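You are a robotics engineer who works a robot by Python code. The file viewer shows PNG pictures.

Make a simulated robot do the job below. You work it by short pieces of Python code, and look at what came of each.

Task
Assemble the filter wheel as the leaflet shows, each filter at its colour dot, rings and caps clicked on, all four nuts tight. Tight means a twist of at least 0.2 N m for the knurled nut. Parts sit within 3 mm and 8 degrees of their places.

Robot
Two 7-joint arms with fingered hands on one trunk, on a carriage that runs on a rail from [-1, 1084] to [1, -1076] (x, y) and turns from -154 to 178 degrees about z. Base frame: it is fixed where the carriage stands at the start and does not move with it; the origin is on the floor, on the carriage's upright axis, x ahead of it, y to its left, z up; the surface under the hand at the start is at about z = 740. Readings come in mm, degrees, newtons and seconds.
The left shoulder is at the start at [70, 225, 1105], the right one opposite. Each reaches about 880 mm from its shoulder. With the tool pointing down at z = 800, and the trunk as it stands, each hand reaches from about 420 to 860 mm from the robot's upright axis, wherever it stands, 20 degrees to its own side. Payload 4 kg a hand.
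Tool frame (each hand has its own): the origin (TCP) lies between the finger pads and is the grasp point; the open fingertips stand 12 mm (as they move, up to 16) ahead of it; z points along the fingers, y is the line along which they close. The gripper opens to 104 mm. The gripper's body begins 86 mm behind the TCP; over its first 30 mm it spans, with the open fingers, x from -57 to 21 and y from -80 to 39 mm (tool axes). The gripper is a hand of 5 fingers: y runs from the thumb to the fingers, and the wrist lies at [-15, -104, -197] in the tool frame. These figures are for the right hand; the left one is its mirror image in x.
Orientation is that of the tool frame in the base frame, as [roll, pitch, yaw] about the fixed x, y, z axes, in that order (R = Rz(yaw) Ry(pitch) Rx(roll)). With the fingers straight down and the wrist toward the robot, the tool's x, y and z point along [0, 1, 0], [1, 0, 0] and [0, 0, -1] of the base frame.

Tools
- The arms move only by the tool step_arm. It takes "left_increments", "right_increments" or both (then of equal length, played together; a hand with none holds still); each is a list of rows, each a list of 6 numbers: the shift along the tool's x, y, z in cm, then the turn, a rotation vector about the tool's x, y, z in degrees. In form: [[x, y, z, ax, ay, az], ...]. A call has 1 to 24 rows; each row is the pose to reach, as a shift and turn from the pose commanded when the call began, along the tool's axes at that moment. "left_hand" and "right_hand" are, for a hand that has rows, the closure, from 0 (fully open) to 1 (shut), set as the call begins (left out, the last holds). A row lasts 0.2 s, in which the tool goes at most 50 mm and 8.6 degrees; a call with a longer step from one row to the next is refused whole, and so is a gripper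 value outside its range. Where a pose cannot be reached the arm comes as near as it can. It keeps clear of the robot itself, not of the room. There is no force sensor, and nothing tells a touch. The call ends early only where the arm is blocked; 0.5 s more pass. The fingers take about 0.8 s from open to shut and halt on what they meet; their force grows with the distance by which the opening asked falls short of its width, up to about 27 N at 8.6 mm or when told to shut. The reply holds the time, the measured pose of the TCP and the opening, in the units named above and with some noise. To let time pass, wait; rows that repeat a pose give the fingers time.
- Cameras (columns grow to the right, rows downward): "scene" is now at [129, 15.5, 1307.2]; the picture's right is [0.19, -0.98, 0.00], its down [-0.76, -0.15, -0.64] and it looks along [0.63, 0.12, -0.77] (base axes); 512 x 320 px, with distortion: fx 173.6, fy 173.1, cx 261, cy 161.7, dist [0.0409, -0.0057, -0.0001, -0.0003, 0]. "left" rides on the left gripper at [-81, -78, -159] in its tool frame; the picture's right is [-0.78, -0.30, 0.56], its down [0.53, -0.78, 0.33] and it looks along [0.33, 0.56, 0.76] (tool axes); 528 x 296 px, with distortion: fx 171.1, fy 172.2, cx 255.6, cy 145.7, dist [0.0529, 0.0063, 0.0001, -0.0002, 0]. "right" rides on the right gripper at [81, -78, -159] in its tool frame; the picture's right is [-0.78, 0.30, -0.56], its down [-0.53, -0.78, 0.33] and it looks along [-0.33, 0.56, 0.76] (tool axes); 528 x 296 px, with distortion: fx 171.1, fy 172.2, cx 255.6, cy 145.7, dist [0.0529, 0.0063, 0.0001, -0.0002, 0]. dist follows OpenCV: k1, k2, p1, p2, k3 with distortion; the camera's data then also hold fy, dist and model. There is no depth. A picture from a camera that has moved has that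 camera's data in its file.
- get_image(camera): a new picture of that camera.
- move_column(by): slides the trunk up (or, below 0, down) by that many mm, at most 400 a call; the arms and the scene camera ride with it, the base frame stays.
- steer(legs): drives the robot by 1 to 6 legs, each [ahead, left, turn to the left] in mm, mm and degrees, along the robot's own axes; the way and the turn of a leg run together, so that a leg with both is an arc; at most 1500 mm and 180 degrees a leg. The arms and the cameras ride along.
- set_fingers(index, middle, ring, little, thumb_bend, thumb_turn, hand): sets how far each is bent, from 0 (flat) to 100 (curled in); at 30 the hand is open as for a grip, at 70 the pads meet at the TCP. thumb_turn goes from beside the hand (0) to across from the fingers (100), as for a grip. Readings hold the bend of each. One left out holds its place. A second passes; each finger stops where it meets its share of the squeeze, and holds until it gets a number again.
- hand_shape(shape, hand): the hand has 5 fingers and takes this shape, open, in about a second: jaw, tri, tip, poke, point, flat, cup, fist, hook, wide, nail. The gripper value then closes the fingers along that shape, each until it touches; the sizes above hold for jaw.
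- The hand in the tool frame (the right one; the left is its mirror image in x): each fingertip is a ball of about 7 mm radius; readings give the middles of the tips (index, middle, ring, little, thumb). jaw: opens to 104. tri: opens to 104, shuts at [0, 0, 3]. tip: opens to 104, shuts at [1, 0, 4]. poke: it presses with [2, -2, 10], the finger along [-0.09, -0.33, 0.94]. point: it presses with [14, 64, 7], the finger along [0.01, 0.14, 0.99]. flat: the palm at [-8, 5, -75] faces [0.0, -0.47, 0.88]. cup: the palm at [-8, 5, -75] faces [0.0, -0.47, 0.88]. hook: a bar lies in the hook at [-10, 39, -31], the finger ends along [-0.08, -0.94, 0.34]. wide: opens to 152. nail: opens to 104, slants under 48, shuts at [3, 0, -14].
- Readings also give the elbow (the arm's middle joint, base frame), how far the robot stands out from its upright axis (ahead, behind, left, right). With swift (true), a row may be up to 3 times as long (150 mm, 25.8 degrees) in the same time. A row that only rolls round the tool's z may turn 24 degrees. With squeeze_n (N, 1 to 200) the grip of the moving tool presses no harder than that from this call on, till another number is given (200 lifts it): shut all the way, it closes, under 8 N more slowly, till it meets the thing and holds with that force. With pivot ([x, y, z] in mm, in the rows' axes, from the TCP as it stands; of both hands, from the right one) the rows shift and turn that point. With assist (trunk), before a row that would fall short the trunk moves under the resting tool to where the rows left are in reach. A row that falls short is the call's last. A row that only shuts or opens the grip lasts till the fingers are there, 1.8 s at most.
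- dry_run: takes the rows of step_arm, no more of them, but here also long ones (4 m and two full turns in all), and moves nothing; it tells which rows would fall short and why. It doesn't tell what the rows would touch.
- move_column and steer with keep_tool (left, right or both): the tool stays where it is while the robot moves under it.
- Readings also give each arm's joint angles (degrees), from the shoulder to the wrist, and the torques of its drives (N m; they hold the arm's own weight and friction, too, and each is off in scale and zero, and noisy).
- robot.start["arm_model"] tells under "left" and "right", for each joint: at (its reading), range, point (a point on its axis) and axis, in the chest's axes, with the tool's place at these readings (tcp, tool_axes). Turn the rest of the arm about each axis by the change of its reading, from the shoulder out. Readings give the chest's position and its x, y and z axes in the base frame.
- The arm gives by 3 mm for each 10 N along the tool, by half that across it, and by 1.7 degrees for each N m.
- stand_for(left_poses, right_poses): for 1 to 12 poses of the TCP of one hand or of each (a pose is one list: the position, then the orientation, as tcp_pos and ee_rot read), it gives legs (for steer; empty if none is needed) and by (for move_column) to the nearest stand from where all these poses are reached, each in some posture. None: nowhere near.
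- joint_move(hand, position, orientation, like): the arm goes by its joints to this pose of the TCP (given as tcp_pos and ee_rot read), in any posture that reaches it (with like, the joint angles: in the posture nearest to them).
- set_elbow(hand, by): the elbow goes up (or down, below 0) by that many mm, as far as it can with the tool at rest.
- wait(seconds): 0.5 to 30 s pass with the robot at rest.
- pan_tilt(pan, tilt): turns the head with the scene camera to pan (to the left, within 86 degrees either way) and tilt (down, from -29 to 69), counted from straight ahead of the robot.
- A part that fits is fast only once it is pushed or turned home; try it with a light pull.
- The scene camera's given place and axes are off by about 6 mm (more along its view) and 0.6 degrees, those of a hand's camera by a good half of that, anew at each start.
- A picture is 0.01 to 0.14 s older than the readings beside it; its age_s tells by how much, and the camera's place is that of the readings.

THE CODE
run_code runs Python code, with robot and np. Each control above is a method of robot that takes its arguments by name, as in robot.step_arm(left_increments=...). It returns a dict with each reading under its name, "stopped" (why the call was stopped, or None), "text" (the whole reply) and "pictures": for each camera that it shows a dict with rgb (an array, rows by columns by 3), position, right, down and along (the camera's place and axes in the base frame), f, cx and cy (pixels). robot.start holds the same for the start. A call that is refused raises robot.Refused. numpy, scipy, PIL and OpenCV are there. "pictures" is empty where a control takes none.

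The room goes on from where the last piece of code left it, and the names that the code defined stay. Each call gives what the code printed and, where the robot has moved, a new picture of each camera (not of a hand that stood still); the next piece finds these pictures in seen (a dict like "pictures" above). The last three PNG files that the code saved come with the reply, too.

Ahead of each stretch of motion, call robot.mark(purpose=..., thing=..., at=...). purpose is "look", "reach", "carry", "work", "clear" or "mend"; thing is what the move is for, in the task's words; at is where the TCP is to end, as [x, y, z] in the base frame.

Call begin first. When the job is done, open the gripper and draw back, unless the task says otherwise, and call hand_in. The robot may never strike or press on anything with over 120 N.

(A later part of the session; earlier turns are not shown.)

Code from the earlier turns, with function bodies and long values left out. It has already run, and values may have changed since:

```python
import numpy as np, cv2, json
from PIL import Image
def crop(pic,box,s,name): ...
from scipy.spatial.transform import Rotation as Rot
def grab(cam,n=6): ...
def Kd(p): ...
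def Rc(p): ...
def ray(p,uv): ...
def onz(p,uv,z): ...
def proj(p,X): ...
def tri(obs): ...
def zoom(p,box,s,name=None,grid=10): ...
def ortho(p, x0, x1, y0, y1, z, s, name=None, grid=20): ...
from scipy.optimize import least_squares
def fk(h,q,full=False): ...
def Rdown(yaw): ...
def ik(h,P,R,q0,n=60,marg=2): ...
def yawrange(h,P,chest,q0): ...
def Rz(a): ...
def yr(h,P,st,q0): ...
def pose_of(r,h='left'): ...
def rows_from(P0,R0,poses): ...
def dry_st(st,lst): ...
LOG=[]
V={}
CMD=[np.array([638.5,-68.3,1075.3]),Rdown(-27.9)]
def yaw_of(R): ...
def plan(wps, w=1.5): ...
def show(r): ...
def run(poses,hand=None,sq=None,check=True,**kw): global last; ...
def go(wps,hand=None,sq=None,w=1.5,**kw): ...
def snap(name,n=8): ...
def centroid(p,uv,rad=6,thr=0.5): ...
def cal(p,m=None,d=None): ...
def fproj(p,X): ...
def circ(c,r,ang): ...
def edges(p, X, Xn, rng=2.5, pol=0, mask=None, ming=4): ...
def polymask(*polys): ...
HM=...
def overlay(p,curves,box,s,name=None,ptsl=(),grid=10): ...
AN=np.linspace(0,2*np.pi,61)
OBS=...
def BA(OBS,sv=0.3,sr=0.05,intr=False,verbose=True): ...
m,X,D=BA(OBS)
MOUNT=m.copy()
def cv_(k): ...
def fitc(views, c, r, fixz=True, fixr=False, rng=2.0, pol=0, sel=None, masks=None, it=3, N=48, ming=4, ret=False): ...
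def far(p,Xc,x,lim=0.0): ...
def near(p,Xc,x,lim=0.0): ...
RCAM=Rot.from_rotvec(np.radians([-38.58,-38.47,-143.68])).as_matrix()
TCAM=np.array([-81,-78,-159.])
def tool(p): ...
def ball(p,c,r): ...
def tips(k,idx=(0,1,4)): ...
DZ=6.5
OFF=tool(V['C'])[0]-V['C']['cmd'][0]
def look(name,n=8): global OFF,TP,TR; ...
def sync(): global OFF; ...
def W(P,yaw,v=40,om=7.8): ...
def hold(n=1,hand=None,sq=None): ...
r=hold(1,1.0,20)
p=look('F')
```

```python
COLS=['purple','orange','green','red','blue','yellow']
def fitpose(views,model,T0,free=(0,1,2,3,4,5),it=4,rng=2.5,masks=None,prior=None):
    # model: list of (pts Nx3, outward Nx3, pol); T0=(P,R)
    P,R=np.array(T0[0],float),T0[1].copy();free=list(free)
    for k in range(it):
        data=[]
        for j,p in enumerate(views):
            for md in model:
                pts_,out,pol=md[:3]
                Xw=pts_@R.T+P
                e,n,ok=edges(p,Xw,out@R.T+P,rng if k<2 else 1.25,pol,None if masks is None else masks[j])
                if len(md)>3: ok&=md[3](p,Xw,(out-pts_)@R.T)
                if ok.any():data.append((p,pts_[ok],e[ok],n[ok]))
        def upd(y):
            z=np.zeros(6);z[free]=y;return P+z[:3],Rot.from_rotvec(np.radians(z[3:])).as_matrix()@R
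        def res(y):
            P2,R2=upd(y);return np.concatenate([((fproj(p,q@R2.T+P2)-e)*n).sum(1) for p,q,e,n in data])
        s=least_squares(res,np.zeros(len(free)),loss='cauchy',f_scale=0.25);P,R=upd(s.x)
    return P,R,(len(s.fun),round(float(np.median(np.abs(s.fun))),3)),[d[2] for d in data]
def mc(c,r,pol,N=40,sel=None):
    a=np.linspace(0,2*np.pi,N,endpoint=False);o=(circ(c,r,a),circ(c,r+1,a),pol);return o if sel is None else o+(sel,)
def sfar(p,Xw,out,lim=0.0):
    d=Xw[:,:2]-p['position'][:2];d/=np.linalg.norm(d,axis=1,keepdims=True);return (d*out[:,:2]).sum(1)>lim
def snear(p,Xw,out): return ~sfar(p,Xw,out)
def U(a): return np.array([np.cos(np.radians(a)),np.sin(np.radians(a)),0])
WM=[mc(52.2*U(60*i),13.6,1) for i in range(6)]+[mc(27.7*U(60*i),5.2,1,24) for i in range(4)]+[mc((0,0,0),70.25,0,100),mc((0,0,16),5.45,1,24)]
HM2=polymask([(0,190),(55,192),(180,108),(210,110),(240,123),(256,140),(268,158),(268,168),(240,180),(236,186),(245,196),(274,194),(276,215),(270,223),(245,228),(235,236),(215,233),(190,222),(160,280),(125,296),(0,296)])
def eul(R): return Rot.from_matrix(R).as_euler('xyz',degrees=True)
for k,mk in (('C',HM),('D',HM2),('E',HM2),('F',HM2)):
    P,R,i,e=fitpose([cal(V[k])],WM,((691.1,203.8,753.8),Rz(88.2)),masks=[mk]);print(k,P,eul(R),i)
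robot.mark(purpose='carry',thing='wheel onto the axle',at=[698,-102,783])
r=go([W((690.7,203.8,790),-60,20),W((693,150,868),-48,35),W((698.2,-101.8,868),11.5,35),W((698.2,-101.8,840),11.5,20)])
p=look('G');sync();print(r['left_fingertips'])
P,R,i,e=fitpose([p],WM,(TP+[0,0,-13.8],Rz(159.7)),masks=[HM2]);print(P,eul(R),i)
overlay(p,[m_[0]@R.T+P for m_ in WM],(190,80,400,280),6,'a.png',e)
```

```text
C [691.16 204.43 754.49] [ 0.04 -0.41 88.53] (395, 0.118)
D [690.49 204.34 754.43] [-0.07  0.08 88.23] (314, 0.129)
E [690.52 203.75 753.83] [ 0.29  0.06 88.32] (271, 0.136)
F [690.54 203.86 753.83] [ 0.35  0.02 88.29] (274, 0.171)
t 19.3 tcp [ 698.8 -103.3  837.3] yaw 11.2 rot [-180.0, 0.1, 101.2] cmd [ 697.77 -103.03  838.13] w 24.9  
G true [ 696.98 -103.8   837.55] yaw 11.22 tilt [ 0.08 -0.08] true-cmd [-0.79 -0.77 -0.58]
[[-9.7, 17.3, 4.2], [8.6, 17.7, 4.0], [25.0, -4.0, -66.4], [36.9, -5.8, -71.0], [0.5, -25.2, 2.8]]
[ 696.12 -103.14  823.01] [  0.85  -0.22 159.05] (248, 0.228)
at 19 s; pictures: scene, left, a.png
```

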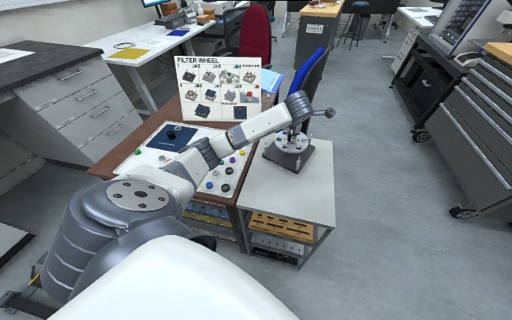

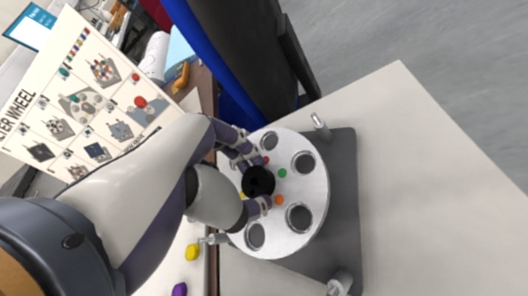

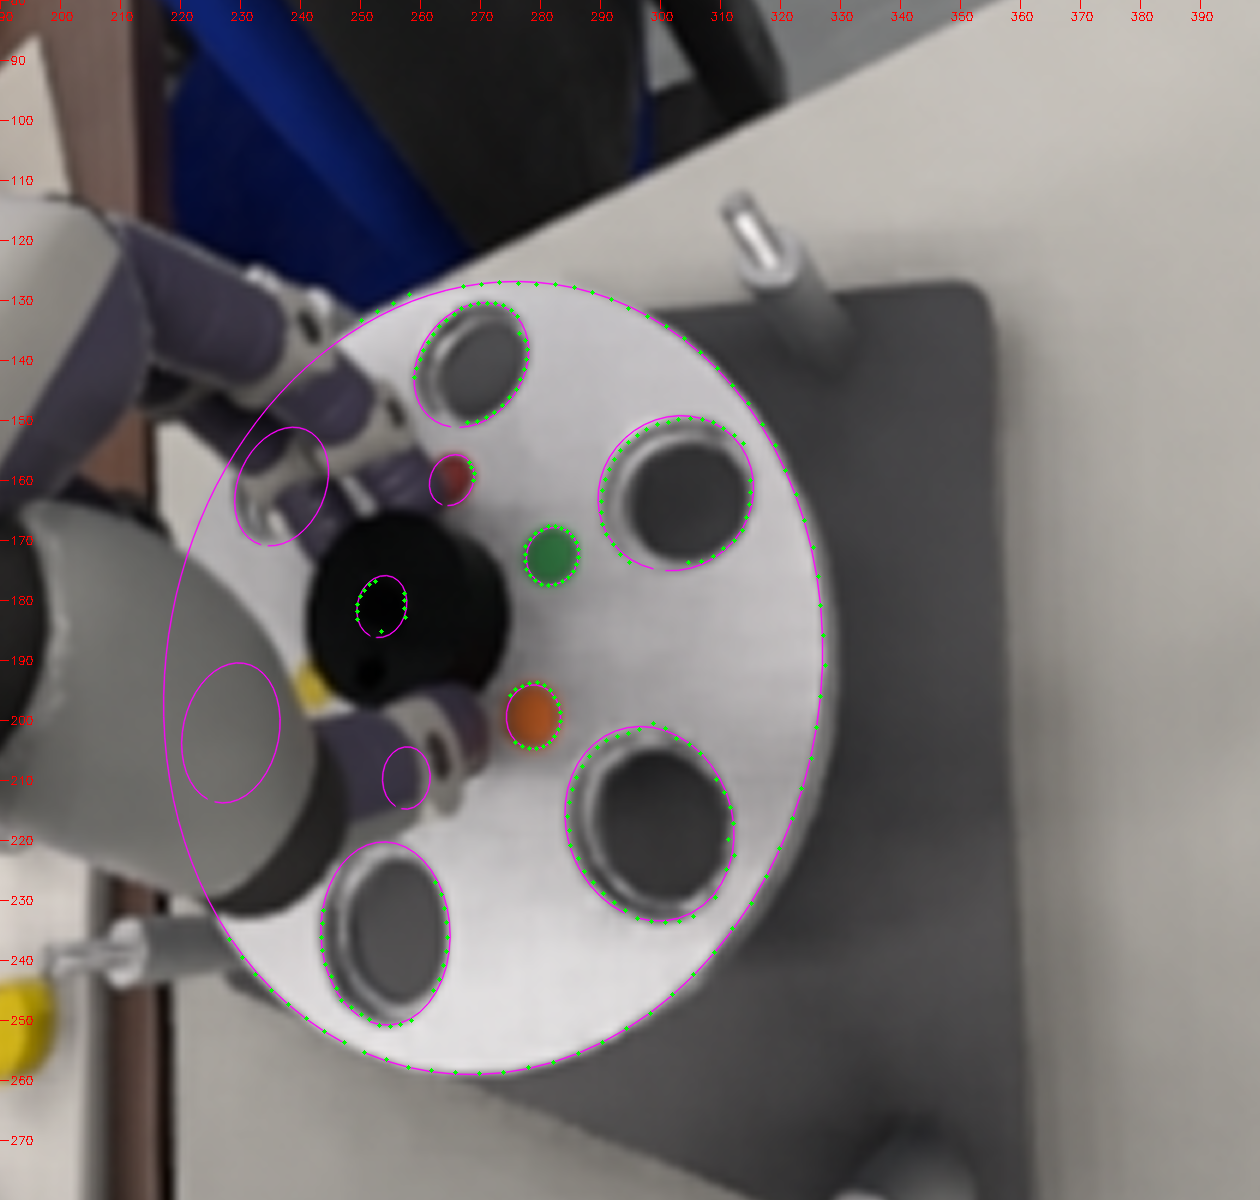

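```python
def ml(a,b,nrm,pol,N=30,sel=None):
    q=np.linspace(a,b,N);o=(q,q+np.array(nrm,float),pol);return o if sel is None else o+(sel,)
ZB=757.0
BP,BR=np.array([698.3,-101.9,ZB]),Rz(-20.2)
# measure plate edges (far sides only = top edge)
for nm,a,b,nr in [('+x',(88,-75,0),(88,75,0),(1,0,0)),('-x',(-88,-75,0),(-88,75,0),(-1,0,0)),('+y',(-75,88,0),(75,88,0),(0,1,0)),('-y',(-75,-88,0),(75,-88,0),(0,-1,0))]:
    for k in ('A','B','L1'):
        p=cal(V[k]);q,o,_=ml(a,b,nr,1,60);Xw=q@BR.T+BP
        e,n,ok=edges(p,Xw,o@BR.T+BP,3,1,HM,15)
        if ok.sum()<10:continue
        g=(onz(p,e[ok],ZB)-BP)@BR;i=0 if nr[0] else 1
        A_=np.c_[np.ones(len(g)),g[:,1-i]];s=least_squares(lambda y:A_@y-g[:,i],[np.median(g[:,i]),0],loss='cauchy',f_scale=0.3)
        print(nm,k,'far' if sfar(p,Xw,(o-q)@BR.T).all() else 'near',ok.sum(),'%.2f %.2f deg'%(s.x[0],np.degrees(s.x[1])))
vs=[cal(V[k]) for k in 'AB']
print('boss',fitc(vs,X['boss'],18,fixz=False,pol=-1))
print('hole',fitc(vs+[cal(V['C'])],X['hole'],11,fixz=False,pol=1,ming=2))
print('NRs',fitc(vs+[cal(V['G'])],X['NRs'],7.5,fixz=False,pol=-1))
print('NLs',fitc([cal(V[k]) for k in 'BCDE'],X['NLs'],7.5,fixz=False,pol=-1))
for k in ('NRs','NLs','FRs','FLs','NRt','pin','axle','hole'):print(k,(X[k]-BP)@BR)
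```

```text
+x A far 50 90.97 -0.05 deg
+x B far 41 90.75 -0.08 deg
+x L1 far 60 90.39 -0.17 deg
-x A far 56 -89.25 0.10 deg
-x L1 near 53 -90.97 0.05 deg
+y A far 28 91.07 -0.48 deg
+y B far 41 89.02 -0.07 deg
+y L1 far 60 90.68 0.10 deg
-y A near 54 -89.74 0.14 deg
-y B far 54 -91.20 0.15 deg
-y L1 far 60 -88.48 0.17 deg
boss (array([ 698.21, -102.27,  763.39,   17.72]), (89, 0.16))
hole (array([ 747.31, -120.23,  757.27,   11.24]), (143, 0.27))
NRs (array([ 601.37, -146.76,  807.37,    6.35]), (111, 0.22))
NLs (array([653.59,  -4.93, 804.52,   6.6 ]), (127, 0.33))
NRs [-75.69 -75.61  49.  ]
NLs [-75.92  76.25  48.61]
FRs [ 73.29 -57.97  50.33]
FLs [76.48 58.84 48.11]
NRt [-75.57 -75.87  69.52]
pin [-10.97  -0.3   23.16]
axle [ 0.09  0.31 37.82]
hole [52.27 -0.14 -0.16]
at 19 s; pictures: none, as the robot has not moved
```

```python
ZB=759.0
POSTS={'NL':(-76,76),'NR':(-76,-76),'FL':(76,58),'FR':(76,-58)}
def basemodel(h=89.6,center=True):
    M=[ml(a,b,nr,1,40,sfar) for a,b,nr in [((h,-78,0),(h,78,0),(1,0,0)),((-h,-78,0),(-h,78,0),(-1,0,0)),((-78,h,0),(78,h,0),(0,1,0)),((-78,-h,0),(78,-h,0),(0,-1,0))]]
    if center: M+=[mc((0,0,4.4),17.7,-1,40)]
    return M
for k in ('A','B','L1'):
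    P,R,i,e=fitpose([cal(V[k])],basemodel(),((698.3,-101.9,ZB),Rz(-20.2)),free=(0,1,5),masks=[HM]);print(k,P,eul(R),i)
P,R,i,e=fitpose([cal(V[k]) for k in ('A','B','L1')],basemodel(),((698.3,-101.9,ZB),Rz(-20.2)),free=(0,1,2,5),masks=[HM]*3);print('all',P,eul(R),i)
BP,BR=P,R
p=cal(V['G'])
def maskadd(m,p,X,grow=3):
    m=m.astype(np.uint8).copy();h=cv2.convexHull(np.round(fproj(p,X)).astype(np.int32));t=np.zeros_like(m);cv2.fillPoly(t,[h],1)
    return (m|cv2.dilate(t,np.ones((2*grow+1,2*grow+1),np.uint8)))>0
mk=maskadd(HM2,p,np.r_[circ((696.1,-103.1,823),70.3,AN),circ((696.1,-103.1,815),70.3,AN)])
P,R,i,e=fitpose([p],basemodel(center=False),(BP,BR),free=(0,1,5),masks=[mk]);print('G',P,eul(R),i)
cur=[m_[0]@BR.T+BP for m_ in basemodel(center=False)]
for n,(a,b) in POSTS.items():
    cur+=[circ((a,b,47.5),7,AN)@BR.T+BP,circ((a,b,68),3,AN)@BR.T+BP]
overlay(p,cur,(190,100,400,296),6,'a.png',e)
overlay(cal(V['B']),cur+[circ((-11,0,21),2.3,AN)@BR.T+BP,circ((-11,0,4.4),2.3,AN)@BR.T+BP,circ((0,0,35.8),5,AN)@BR.T+BP],(215,70,385,230),7,'b.png')
```

```text
A [ 698.71 -102.23  759.  ] [  0.     0.   -20.27] (128, 0.078)
B [ 697.52 -102.29  759.  ] [  0.     0.   -20.18] (143, 0.1)
L1 [ 698.43 -100.98  759.  ] [  0.     0.   -20.11] (152, 0.102)
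all [ 698.55 -102.28  758.67] [  0.     0.   -20.13] (422, 0.207)
G [ 698.49 -101.08  758.67] [  0.     0.   -20.28] (28, 0.191)
at 19 s; pictures: a.png, b.png
```

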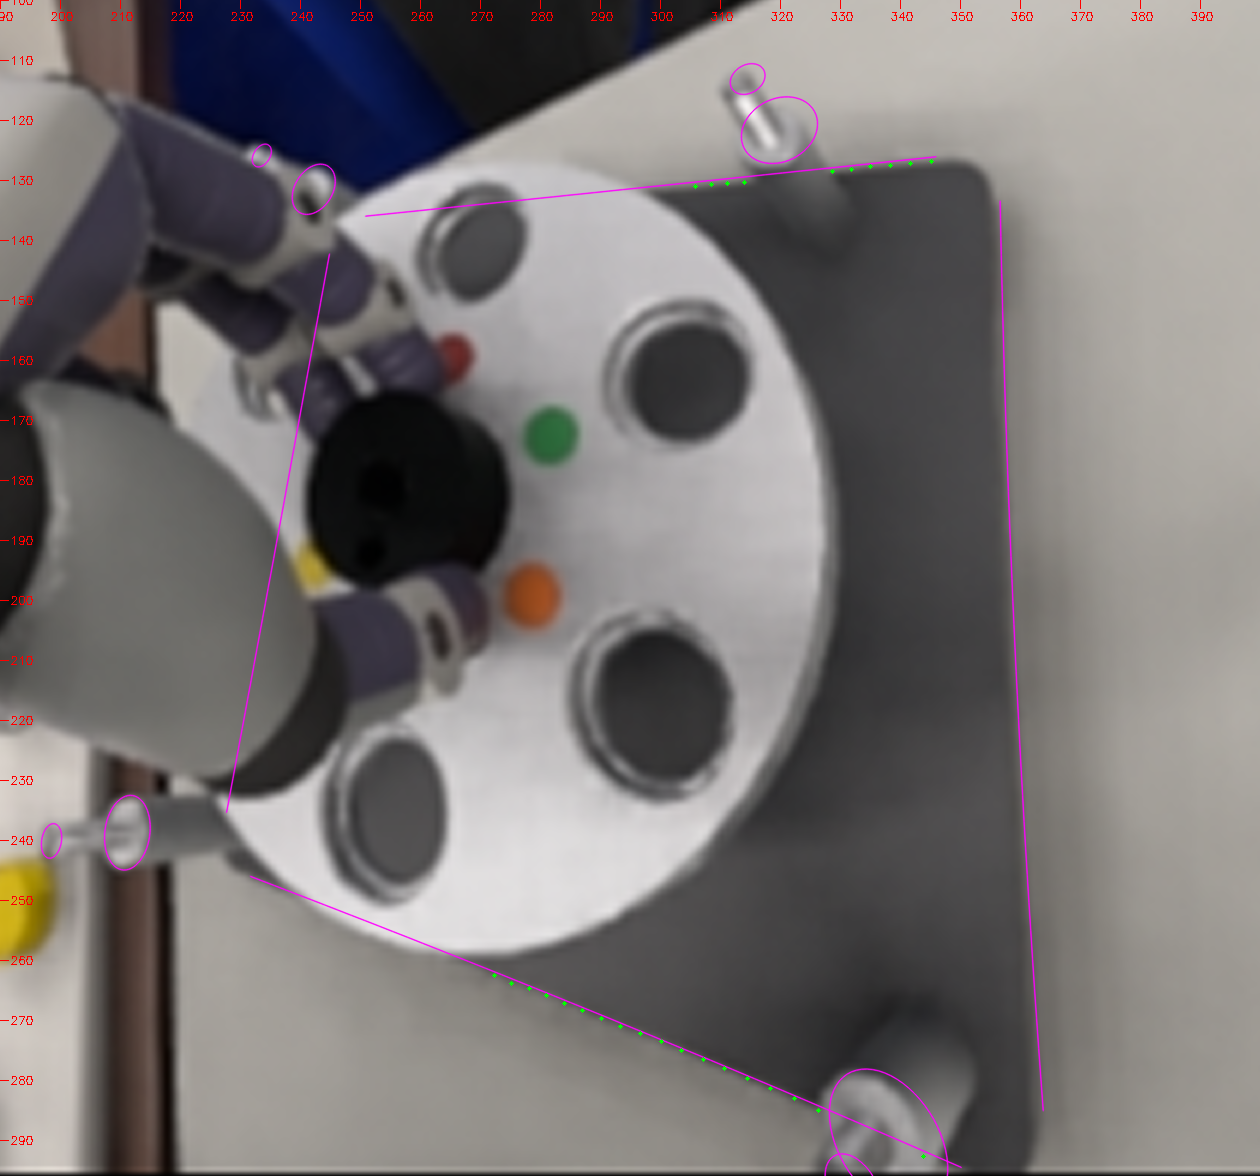

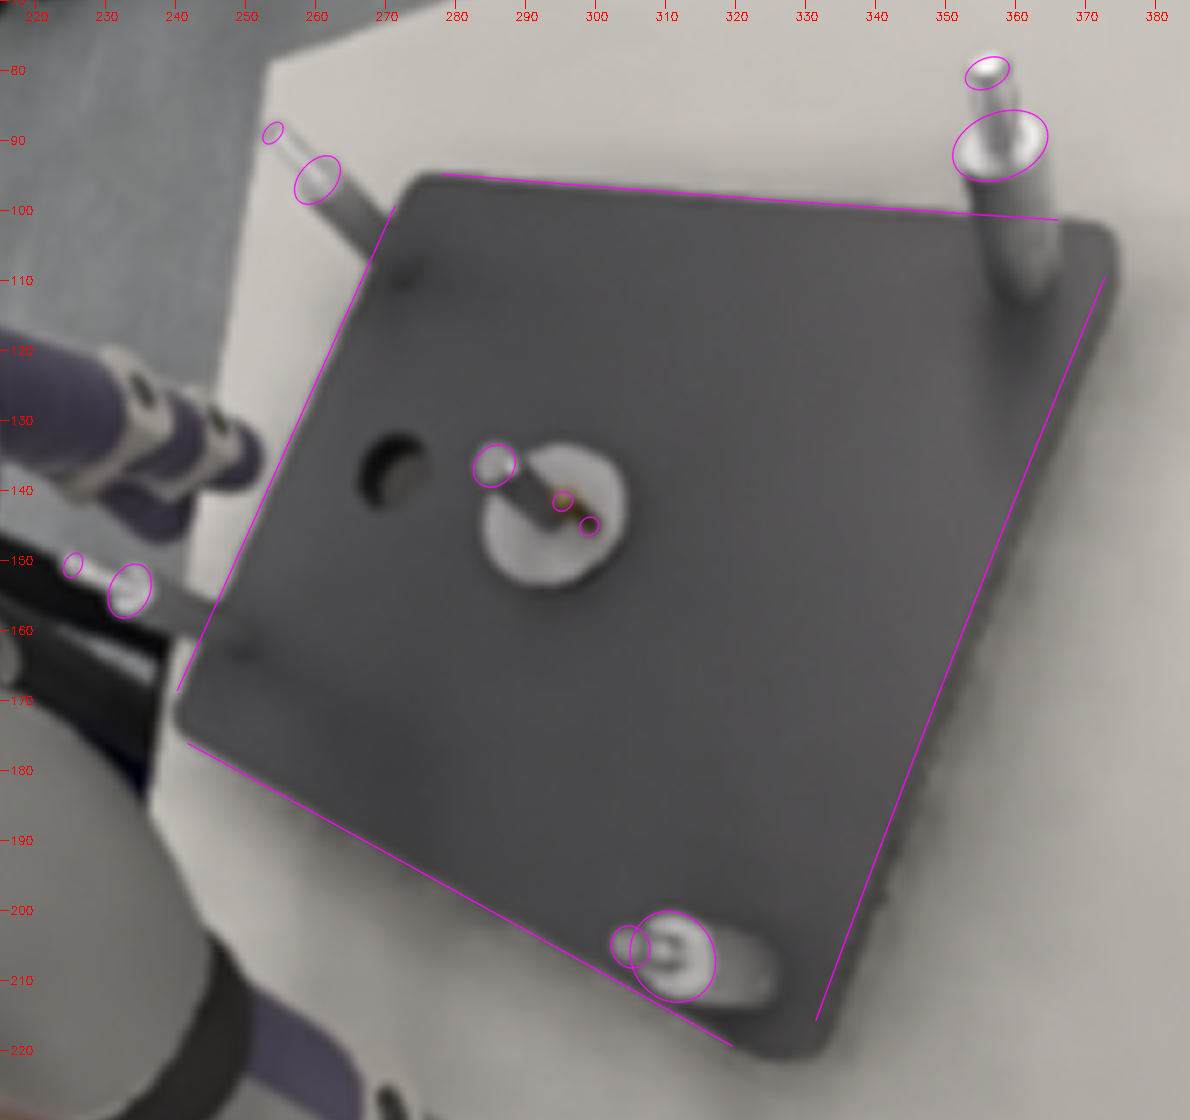

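```python
def tile(ims,cols,name):
    h=max(i.shape[0] for i in ims);w=max(i.shape[1] for i in ims);rows=int(np.ceil(len(ims)/cols))
    o=np.zeros((rows*h,cols*w,3),np.uint8)
    for k,i in enumerate(ims): o[k//cols*h:k//cols*h+i.shape[0],k%cols*w:k%cols*w+i.shape[1]]=i
    Image.fromarray(o).save(name)
def around(p,Xc,half,s,curves=(),pts=(),grid=5,label=None):
    u=np.round(fproj(p,Xc)[0]).astype(int);im=overlay(p,curves,(u[0]-half,u[1]-half,u[0]+half,u[1]+half),s,None,pts,grid)
    if label:cv2.putText(im,label,(im.shape[1]-90,im.shape[0]-10),0,0.6,(255,255,0),2)
    return im
for fn,lst in (('a.png',[('FR','A'),('FR','B'),('FR','G'),('NR','A'),('NR','B'),('NR','G')]),('b.png',[('NL','B'),('NL','C'),('NL','G'),('FL','B'),('FL','C'),('FL','D')])):
    tile([around(cal(V[k]),BR@np.r_[POSTS[n],52]+BP,16,14,label=n+' '+k) for n,k in lst],3,fn)
```

```text
at 19 s; pictures: a.png, b.png
```

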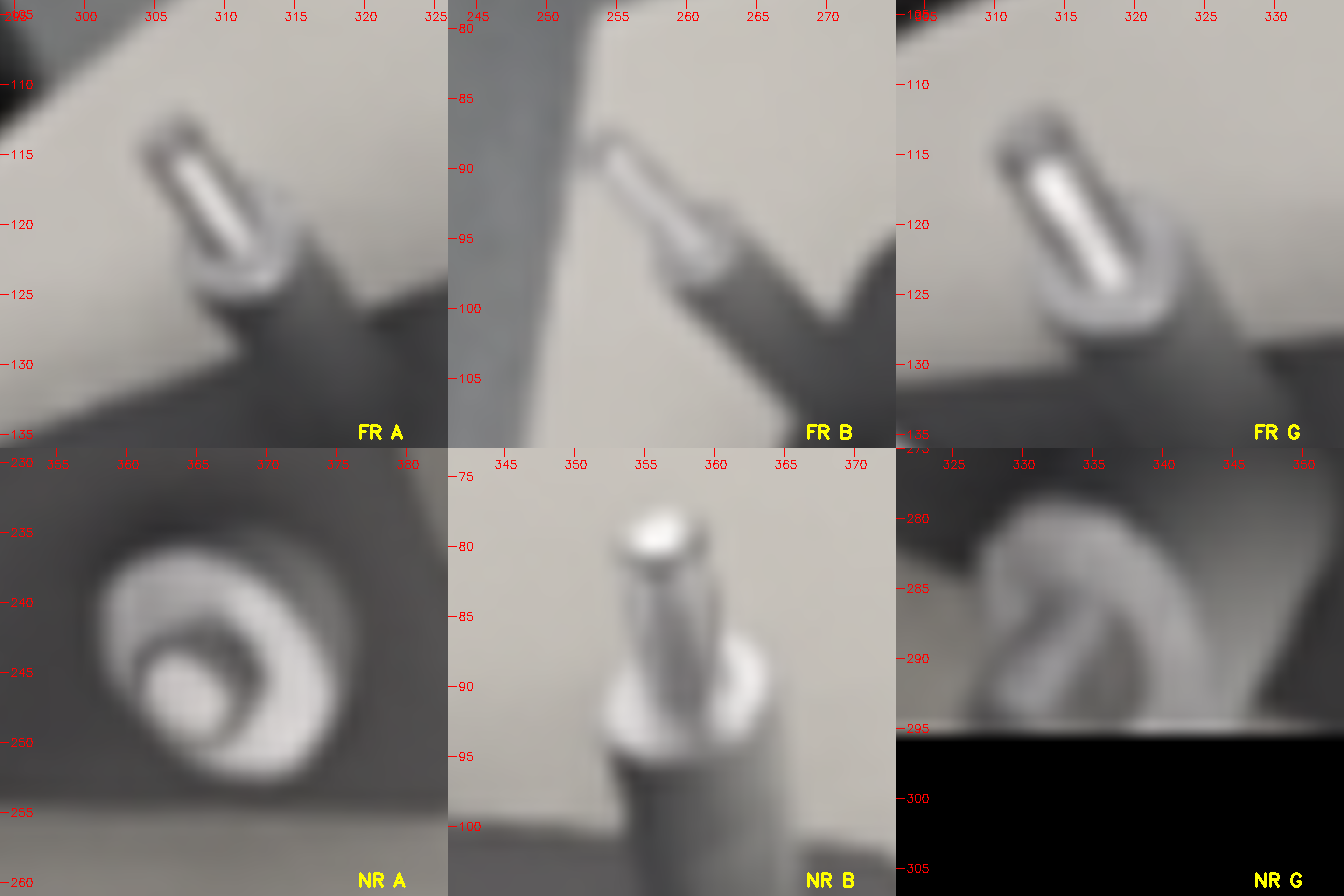

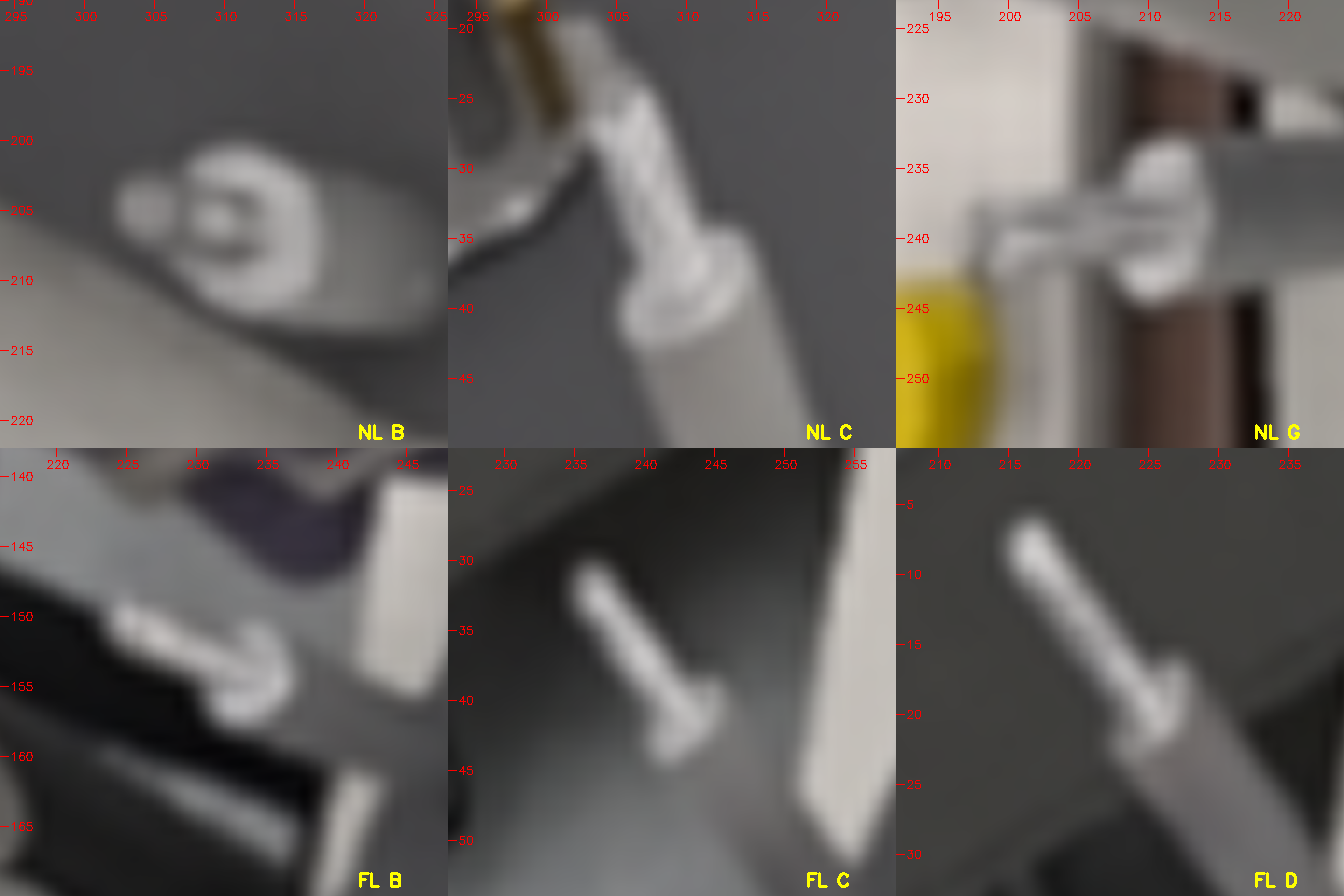

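```python
OBS.update({'FRs':dict(A=(311.3,121.5),B=(261.0,95.2),G=(318.0,122.8),L1=(309,139.3)),
'FRt':dict(A=(306.5,114.6),B=(254.3,89.2),G=(312.9,114.6)),
'NRs':dict(A=(366.5,244.3),B=(358,90.9),L1=(358.7,183.3),G=(335.5,289.7)),
'NRt':dict(A=(364.3,246.3),B=(356,79.6)),
'NLs':dict(B=(311.4,206.5),C=(309.9,38.5),G=(210.8,238.7),L0=(465.2,68.3),L1=(300,220.8)),
'NLt':dict(B=(304.5,205),G=(198.2,240.2),A=(231.8,250)),
'FLs':dict(B=(233.5,154.3),C=(242.9,41.5),D=(225.2,19.8),L0=(444,9.5)),
'FLt':dict(B=(225,150.3),C=(236.3,32.2),D=(216.5,8))})
OBS['red']['D']=(273.6,162.3);OBS['green']['D']=(290.2,174.3);OBS['orange']['D']=(287.9,199);OBS['nut']['D']=(269.3,110.6);OBS['hub']['D']=(264.3,182.3)
def BA(OBS,sv=0.6,sr=0.08,verbose=True):
    names=list(OBS);vs=sorted({v for o in OBS.values() for v in o})
    X0=np.array([tri([(cal(V[v]),uv) for v,uv in OBS[n].items()])[0] for n in names])
    def unpack(x): return x[:6],x[6:6+6*len(vs)].reshape(-1,6),x[6+6*len(vs):].reshape(-1,3)
    def cams(x):
        m,d,X=unpack(x);return {v:cal(V[v],m,d[i]) for i,v in enumerate(vs)}
    def res(x):
        m,d,X=unpack(x);cs=cams(x);o=[]
        for j,n in enumerate(names):
            for v,uv in OBS[n].items(): o+=list((fproj(cs[v],X[j])[0]-uv)/0.2)
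        t=RCAM@m[:3]
        return np.r_[o,t[:2]/4,(t[2]-6.3)/0.1,m[3:]/0.4,(d[:,:3]/sv).ravel(),(d[:,3:]/sr).ravel()]
    s=least_squares(res,np.r_[MOUNT,np.zeros(6*len(vs)),X0.ravel()],loss='soft_l1',f_scale=2)
    m,d,X=unpack(s.x);cs=cams(s.x);sd=np.sqrt(np.diag(np.linalg.inv(s.jac.T@s.jac)))
    print('cost',s.cost,'mount',m,'in tool',RCAM@m[:3],'sd',sd[:6])
    if verbose:
        for i,v in enumerate(vs):print(v,d[i])
        for j,n in enumerate(names): print(n,X[j],((X[j]-BP)@BR),{v:np.round(fproj(cs[v],X[j])[0]-uv,1).tolist() for v,uv in OBS[n].items()})
    return m,dict(zip(names,X)),dict(zip(vs,d))
m3,X3,D3=BA(OBS)
p=cal(V['G'],m3,D3['G'])
P,R,i,e=fitpose([p],WM,((696.1,-103.1,823),Rz(159.1)),masks=[HM2]);print('wheel',P,eul(R),i)
P,R,i,e=fitpose([cal(V[k],m3,D3[k]) for k in ('A','B','L1')],basemodel(),(BP,BR),free=(0,1,2,5),masks=[HM]*3);print('base',P,eul(R),i)
```

```text
cost 31.776871344681695 mount [ 2.48 -1.52  7.12 -0.06  0.13 -0.09] in tool [-0.36  4.4   6.3 ] sd [0.69 0.82 0.51 0.12 0.1  0.1 ]
A [-0.05  0.7  -0.37 -0.02 -0.02  0.01]
B [ 0.11  0.51 -0.28  0.03  0.01  0.08]
C [-0.52 -0.15  0.52 -0.04 -0.   -0.07]
D [ 0.44 -0.58 -0.33 -0.01  0.    0.06]
G [ 0.26 -0.54  0.14  0.02  0.01 -0.06]
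L0 [ 0.02  0.21  0.06 -0.01 -0.01  0.01]
L1 [-0.28 -0.12  0.28  0.03  0.04 -0.03]
boss [ 698.04 -101.42  762.58] [-0.77  0.64  3.91] {'A': [-0.1, 0.0], 'B': [0.0, 0.0], 'L1': [0.1, -0.1]}
hole [ 746.99 -119.32  758.11] [51.35  0.68 -0.56] {'A': [0.0, -0.0], 'B': [-0.1, 0.1], 'L1': [0.1, -0.0], 'C': [0.1, -0.0]}
axle [ 698.34 -100.93  795.85] [-0.66  1.2  37.18] {'A': [0.0, -0.0], 'B': [-0.1, 0.0], 'C': [0.1, -0.1], 'L0': [-0.0, 0.1]}
pin [687.8  -97.71 781.2 ] [-11.66   0.59  22.53] {'A': [-0.2, -0.0], 'B': [0.2, -0.1], 'C': [-0.1, 0.2], 'L0': [0.1, 0.0]}
NLs [653.62  -3.96 805.9 ] [-76.02  76.85  47.23] {'B': [-0.3, 0.0], 'C': [0.1, -0.2], 'G': [0.1, 0.1], 'L0': [-0.2, 0.0], 'L1': [0.3, 0.1]}
NLt [653.81  -4.02 827.22] [-75.83  76.86  68.56] {'B': [0.3, 0.0], 'G': [-0.4, -0.1], 'A': [0.2, -0.2]}
NRs [ 601.39 -145.94  806.65] [-76.19 -74.43  47.98] {'A': [-0.1, 0.1], 'B': [0.0, -0.0], 'L1': [0.1, -0.1], 'G': [0.0, -0.1]}
NRt [ 601.61 -145.94  828.78] [-75.99 -74.36  70.11] {'A': [0.0, 0.0], 'B': [-0.1, 0.0]}
FLs [790.48 -72.85 805.79] [76.19 59.28 47.12] {'B': [-0.0, 0.1], 'C': [0.1, -0.1], 'D': [0.0, 0.1], 'L0': [-0.0, -0.2]}
FRs [ 748.35 -181.05  807.79] [ 73.87 -56.82  49.12] {'A': [-0.1, -0.0], 'B': [-0.2, -0.0], 'G': [0.2, 0.3], 'L1': [-0.3, -0.1]}
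tFR [ 828.14 -293.56  742.39] [ 187.52 -134.98  -16.28] {'A': [-0.0, -0.1], 'B': [0.0, 0.0], 'L1': [0.1, 0.1]}
red [690.27 176.17 754.72] [-103.62  258.59   -3.94] {'L0': [0.1, -0.1], 'C': [-0.1, 0.0], 'L1': [0.1, 0.0], 'A': [-0.1, -0.0], 'D': [0.0, 0.0]}
green [666.98 190.82 754.01] [-130.53  264.32   -4.66] {'L0': [-0.0, -0.0], 'C': [0.1, -0.1], 'L1': [-0.2, -0.0], 'A': [0.1, 0.0], 'D': [-0.0, 0.1]}
orange [667.77 218.48 753.87] [-139.31  290.57   -4.79] {'L0': [0.0, 0.2], 'C': [0.0, -0.0], 'L1': [-0.0, 0.1], 'A': [-0.1, -0.2], 'D': [0.0, -0.0]}
hub [691.28 203.79 769.95] [-112.18  284.87   11.29] {'L0': [-0.0, 0.0], 'C': [0.1, 0.2], 'A': [-0.0, 0.1], 'L1': [-0.2, -0.3], 'D': [0.1, -0.2]}
nut [703.94 100.59 758.9 ] [-64.78 192.33   0.24] {'L0': [-0.0, 0.1], 'C': [-0.0, -0.1], 'A': [0.0, 0.0], 'D': [-0.1, -0.0]}
yel [643.59 100.42 755.02] [-121.37  171.4    -3.64] {'L0': [0.1, -0.2], 'C': [-0.4, 0.1], 'A': [0.4, 0.2], 'L1': [-0.1, 0.2]}
FRt [ 749.6  -181.02  826.56] [ 75.03 -56.35  67.89] {'A': [-0.0, 0.1], 'B': [0.1, -0.0], 'G': [0.0, -0.1]}
FLt [790.93 -73.53 826.67] [76.84 58.79 68.  ] {'B': [0.2, 0.0], 'C': [-0.1, -0.0], 'D': [-0.1, 0.0]}
wheel [ 696.4  -103.21  823.2 ] [  0.8   -0.18 159.  ] (248, 0.228)
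base [ 698.79 -101.33  758.49] [  0.     0.   -20.12] (424, 0.128)
at 19 s; pictures: none, as the robot has not moved
```

```python
MOUNT=m3.copy();D=D3;X=X3
BP,BR=np.array([698.5,-101.2,758.5]),Rz(-20.15)
def rel(d,dyaw=0,v=10,**kw): return go([(CMD[0]+np.array(d,float),Rz(dyaw)@CMD[1],v)],w=1,**kw)
r=rel((2.0,2.0,-16),0.8,8)
p=look('H')
P,R,i,e=fitpose([p],WM,(TP+[-0.8,0.7,-14.4],Rz(159.8)),masks=[HM2]);print('wheel',P,eul(R),i)
mk=maskadd(HM2,p,np.r_[circ(P,70.3,AN),circ(P-[0,0,8],70.3,AN)])
P2,R2,i,e=fitpose([p],basemodel(center=False),(BP,BR),free=(0,1,5),masks=[mk]);print('base',P2,eul(R2),i)
tile([around(p,X[n],14,15,[X[n][None],circ(X[n],6.6 if n[2]=='s' else 2.5,AN)],label=n) for n in ('FRs','FRt','NLs','NRs','tFR')],3,'a.png')
overlay(p,[m_[0]@BR.T+BP for m_ in basemodel(center=False)],(190,90,400,296),6,'b.png',e)
```

```text
t 20.5 tcp [ 700.  -101.9  821. ] yaw 12.2 rot [-179.9, 0.1, 102.2] cmd [ 699.77 -101.03  822.13] w 24.5  
H true [ 699.96 -101.56  821.62] yaw 12.11 tilt [ 0.07 -0.15] true-cmd [ 0.19 -0.53 -0.51]
wheel [ 698.85 -100.39  807.28] [  0.41  -0.61 160.18] (254, 0.185)
base [ 698.63 -103.43  758.5 ] [  0.     0.   -20.47] (41, 0.223)
at 20 s; pictures: scene, left, a.png, b.png
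```

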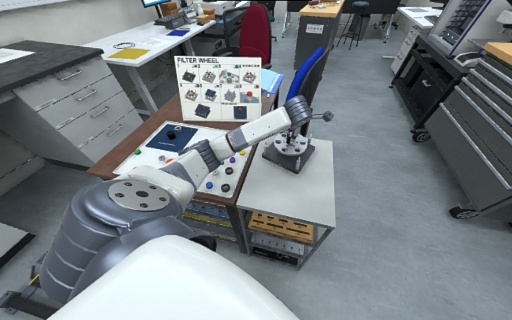

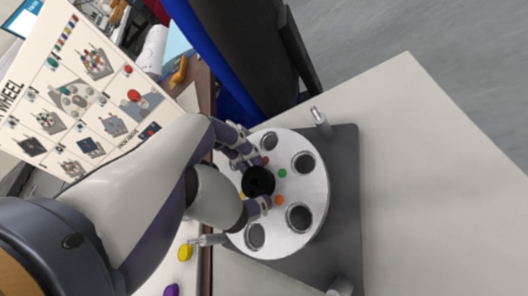

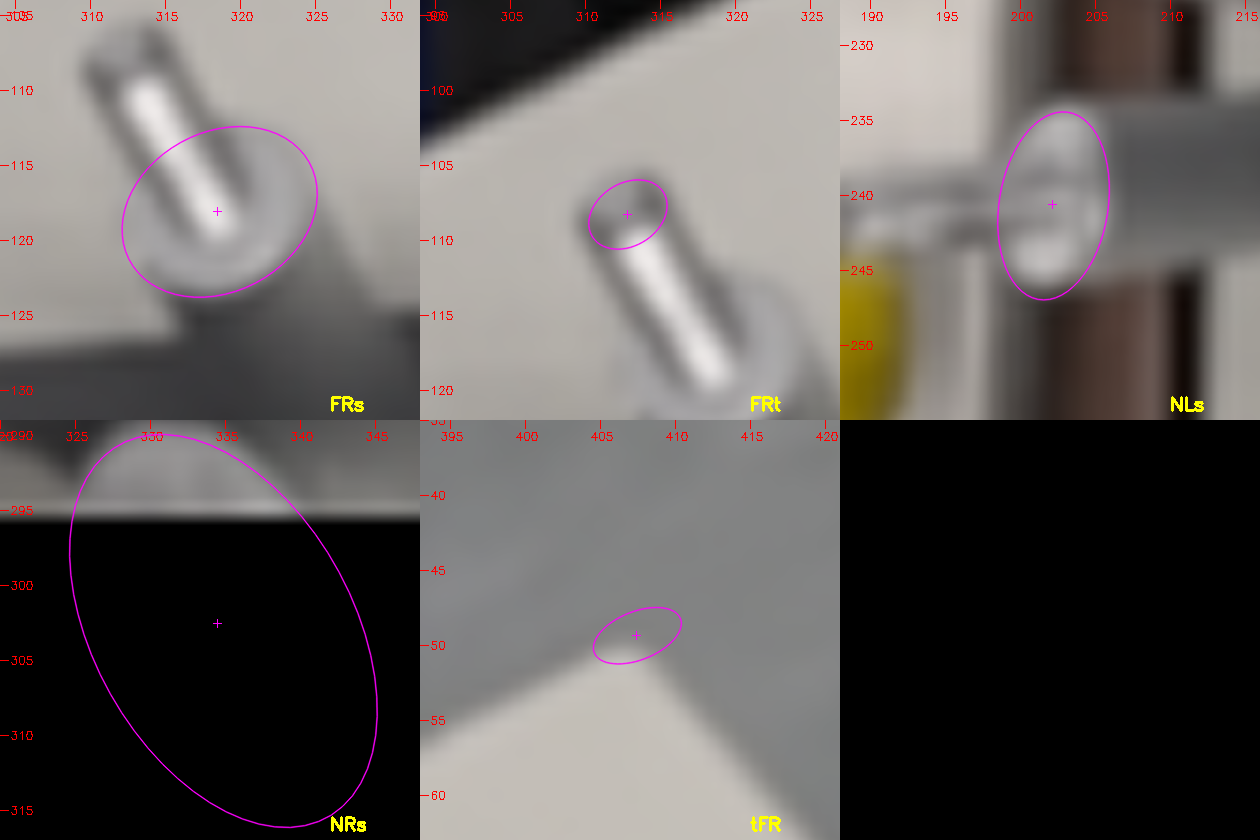

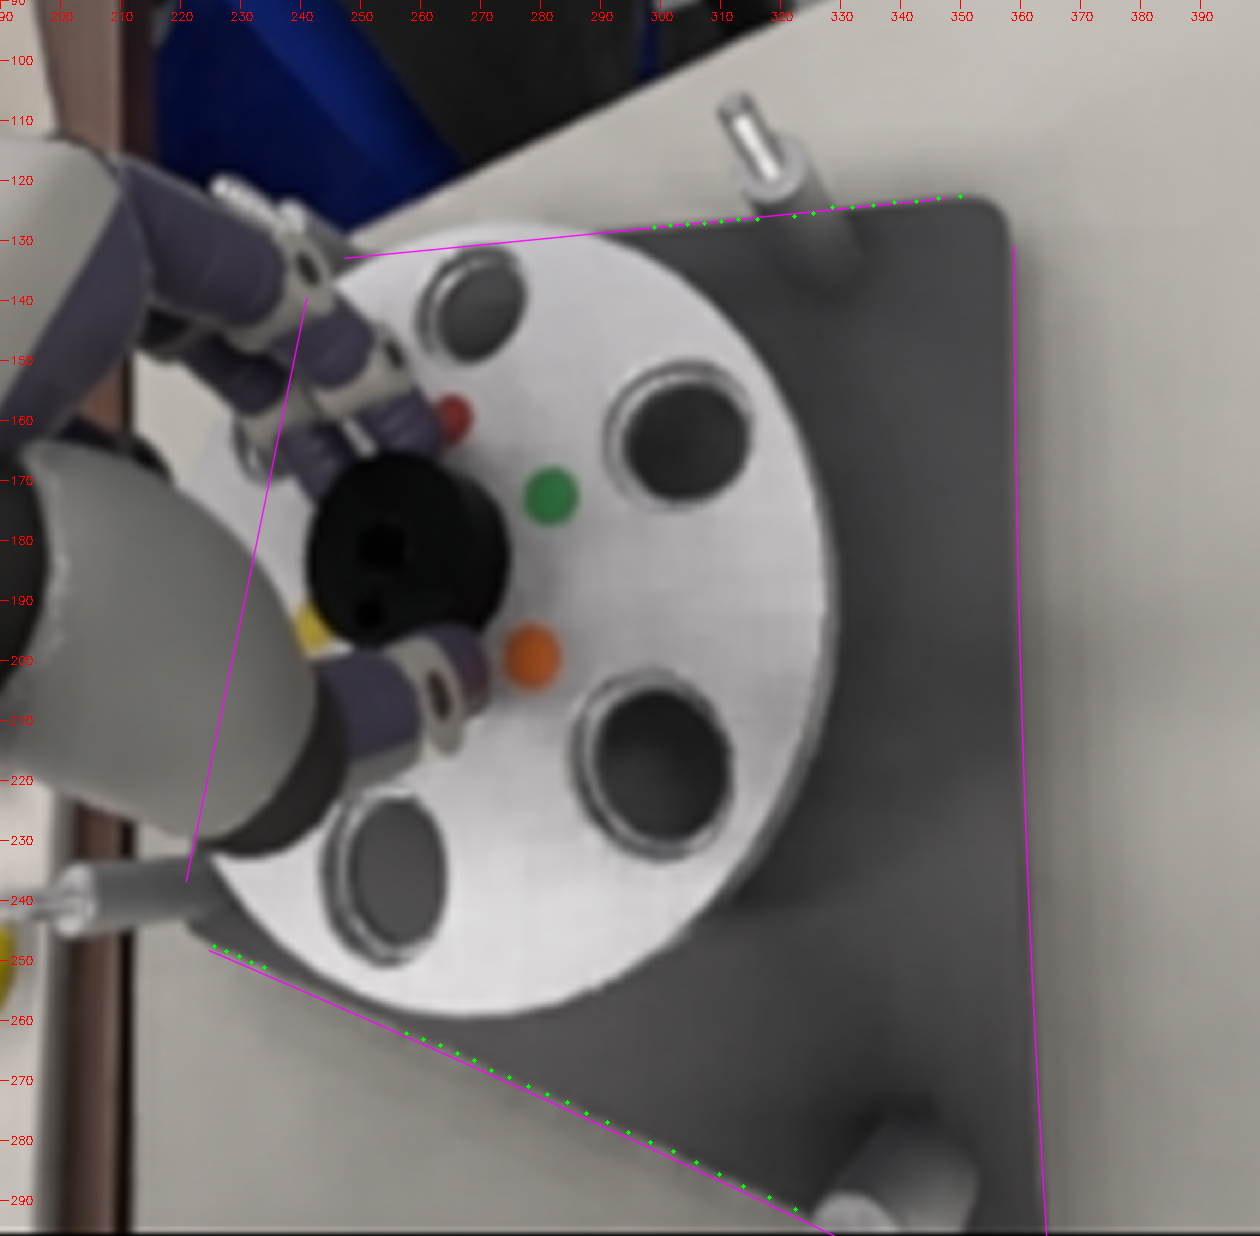

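```python
r=go([(CMD[0]+[-0.1,-0.6,-2],Rz(-0.2)@CMD[1],3),(CMD[0]+[-0.1,-0.6,-13],Rz(-0.2)@CMD[1],4)],w=1)
p=look('I')
P,R,i,e=fitpose([p],WM,(TP+[-0.8,0.7,-14.4],Rz(159.8)),masks=[HM2]);print('wheel',P,eul(R),i,'in hand',P-TP)
print(r['left_joint torques'],LOG[-2]['r']['left_joint torques'])
```

```text
t 21.9 tcp [ 701.6 -101.7  808.7] yaw 12.2 rot [-180.0, 0.1, 102.2] cmd [ 699.67 -101.63  809.13] w 24.5  
I true [ 699.76 -102.09  809.1 ] yaw 12.18 tilt [ 0.11 -0.01] true-cmd [ 0.08 -0.47 -0.03]
wheel [ 698.82 -100.68  794.77] [ -0.48  -0.69 160.33] (245, 0.192) in hand [ -0.94   1.41 -14.33]
[14.22, 4.51, 8.57, 4.44, -0.62, 0.55, 0.16] [15.34, 4.85, 9.42, 3.96, -1.2, 0.74, 0.08]
at 22 s; pictures: scene, left
```

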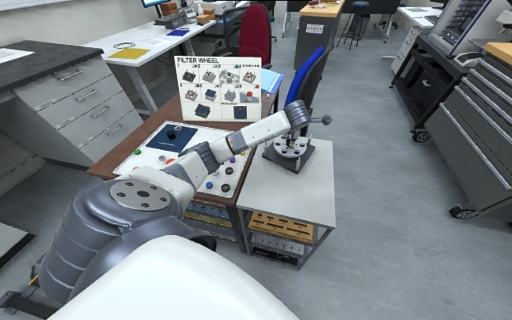

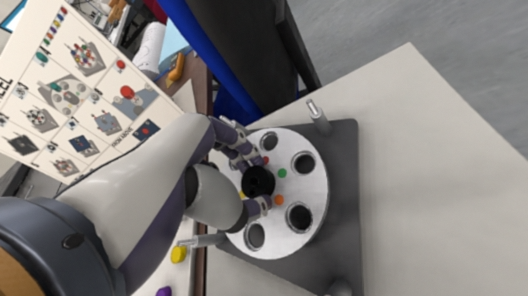

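```python
r=rel((0,0,-25.5),0,5)
p=look('J')
P,R,i,e=fitpose([p],WM,(TP+[-0.8,1,-14.2],Rz(159.8)),masks=[HM2]);print('wheel',P,eul(R),i,'in hand',P-TP)
print(r['left_joint torques'])
overlay(p,[m_[0]@R.T+P for m_ in WM],(190,90,370,270),6,'a.png',e)
```

```text
t 23.5 tcp [ 701.1 -101.5  785.2] yaw 12.2 rot [-180.0, 0.2, 102.2] cmd [ 699.67 -101.63  783.63] w 24.5  
J true [ 700.11 -101.92  786.07] yaw 12.20 tilt [-0.   -0.14] true-cmd [ 0.44 -0.3   2.44]
wheel [ 699.27 -100.45  771.72] [ -0.42  -0.35 160.24] (235, 0.166) in hand [ -0.84   1.48 -14.35]
[13.55, 3.0, 8.07, 4.13, -0.45, 0.66, 0.2]
at 23 s; pictures: scene, left, a.png
```

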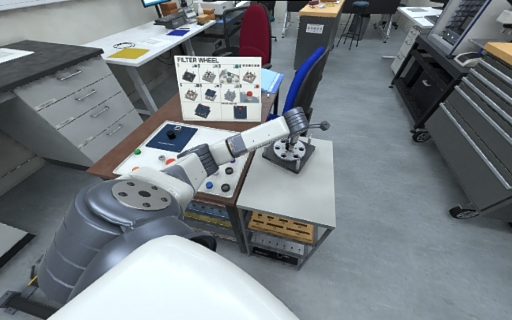

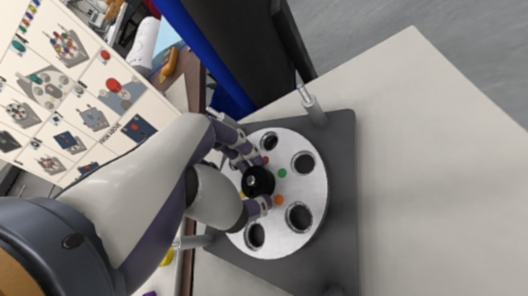

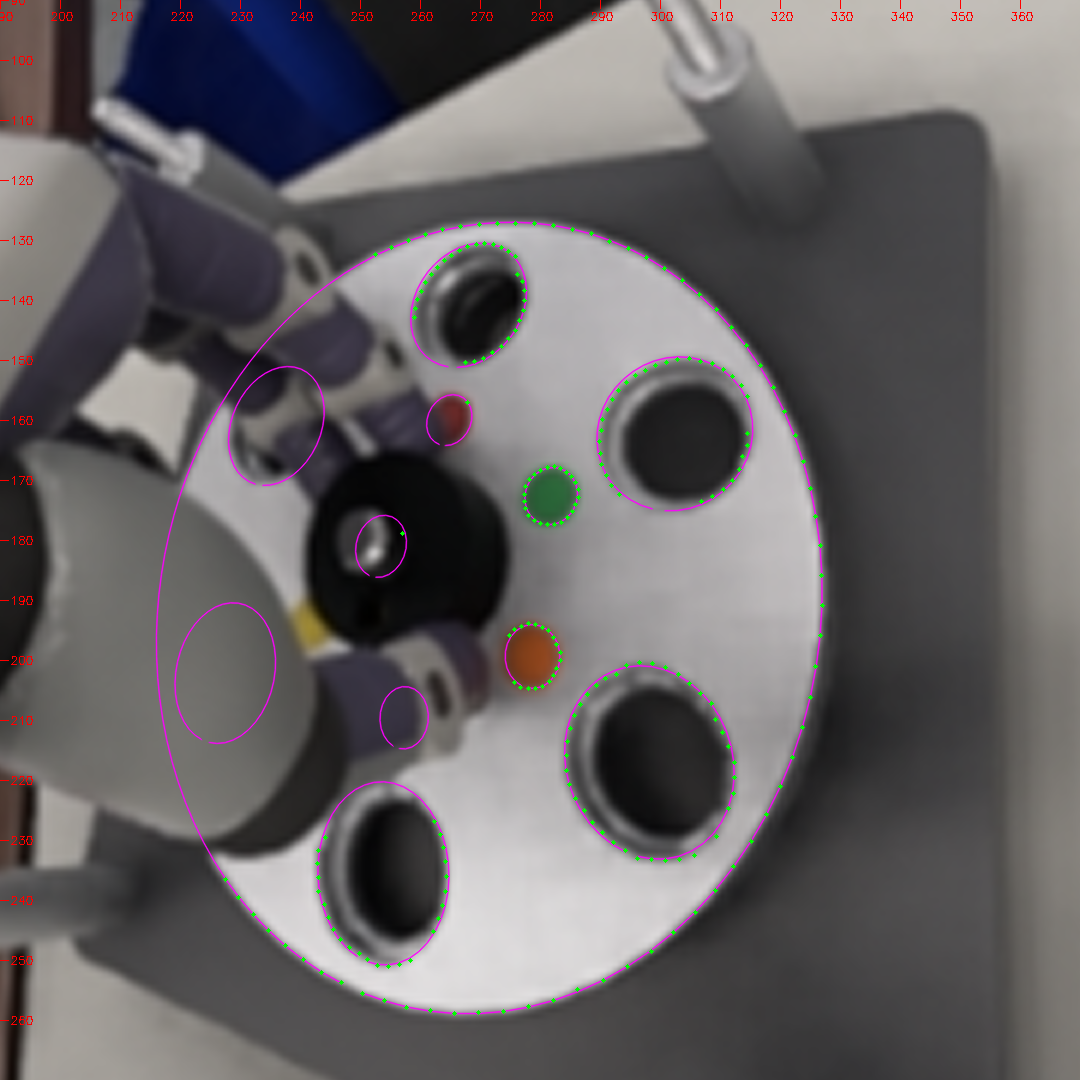

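```python
LB=np.array([802.27,490.46,750]);RB=np.array([884.76,81.7,750]);LT=np.array([915.6,504.7,1022])
def rect(p,o,ex,ey,u0,u1,v0,v1,s,name=None):
    uu,vv=np.meshgrid(np.arange(u0,u1,1/s),np.arange(v1,v0,-1/s));Xw=o+uu[...,None]*ex+vv[...,None]*ey
    q=fproj(p,Xw.reshape(-1,3)).reshape(uu.shape+(2,)).astype(np.float32)
    im=cv2.remap(p['rgb'],q[...,0],q[...,1],cv2.INTER_CUBIC)
    if name:Image.fromarray(im).save(name)
    return im
ex=(RB-LB)/np.linalg.norm(RB-LB);ey=LT-LB;ey-=ex*(ey@ex);ey/=np.linalg.norm(ey)
rect(cal(V['H']),LB,ex,ey,-10,430,-10,310,3,'a.png')
rect(cal(V['F']),LB,ex,ey,150,430,20,310,4,'b.png')
tile([around(cal(V[k]),c,h,s,label=k) for k,c,h,s in [('F',(562,172,752),28,8),('F',(586,130,752),28,8),('F',(525,122,752),45,5),('D',(505,170,752),45,5),('F',(704,100,752),28,8),('J',(643,100,752),28,8)]],3,'c.png')
```

```text
at 23 s; pictures: a.png, b.png, c.png
```

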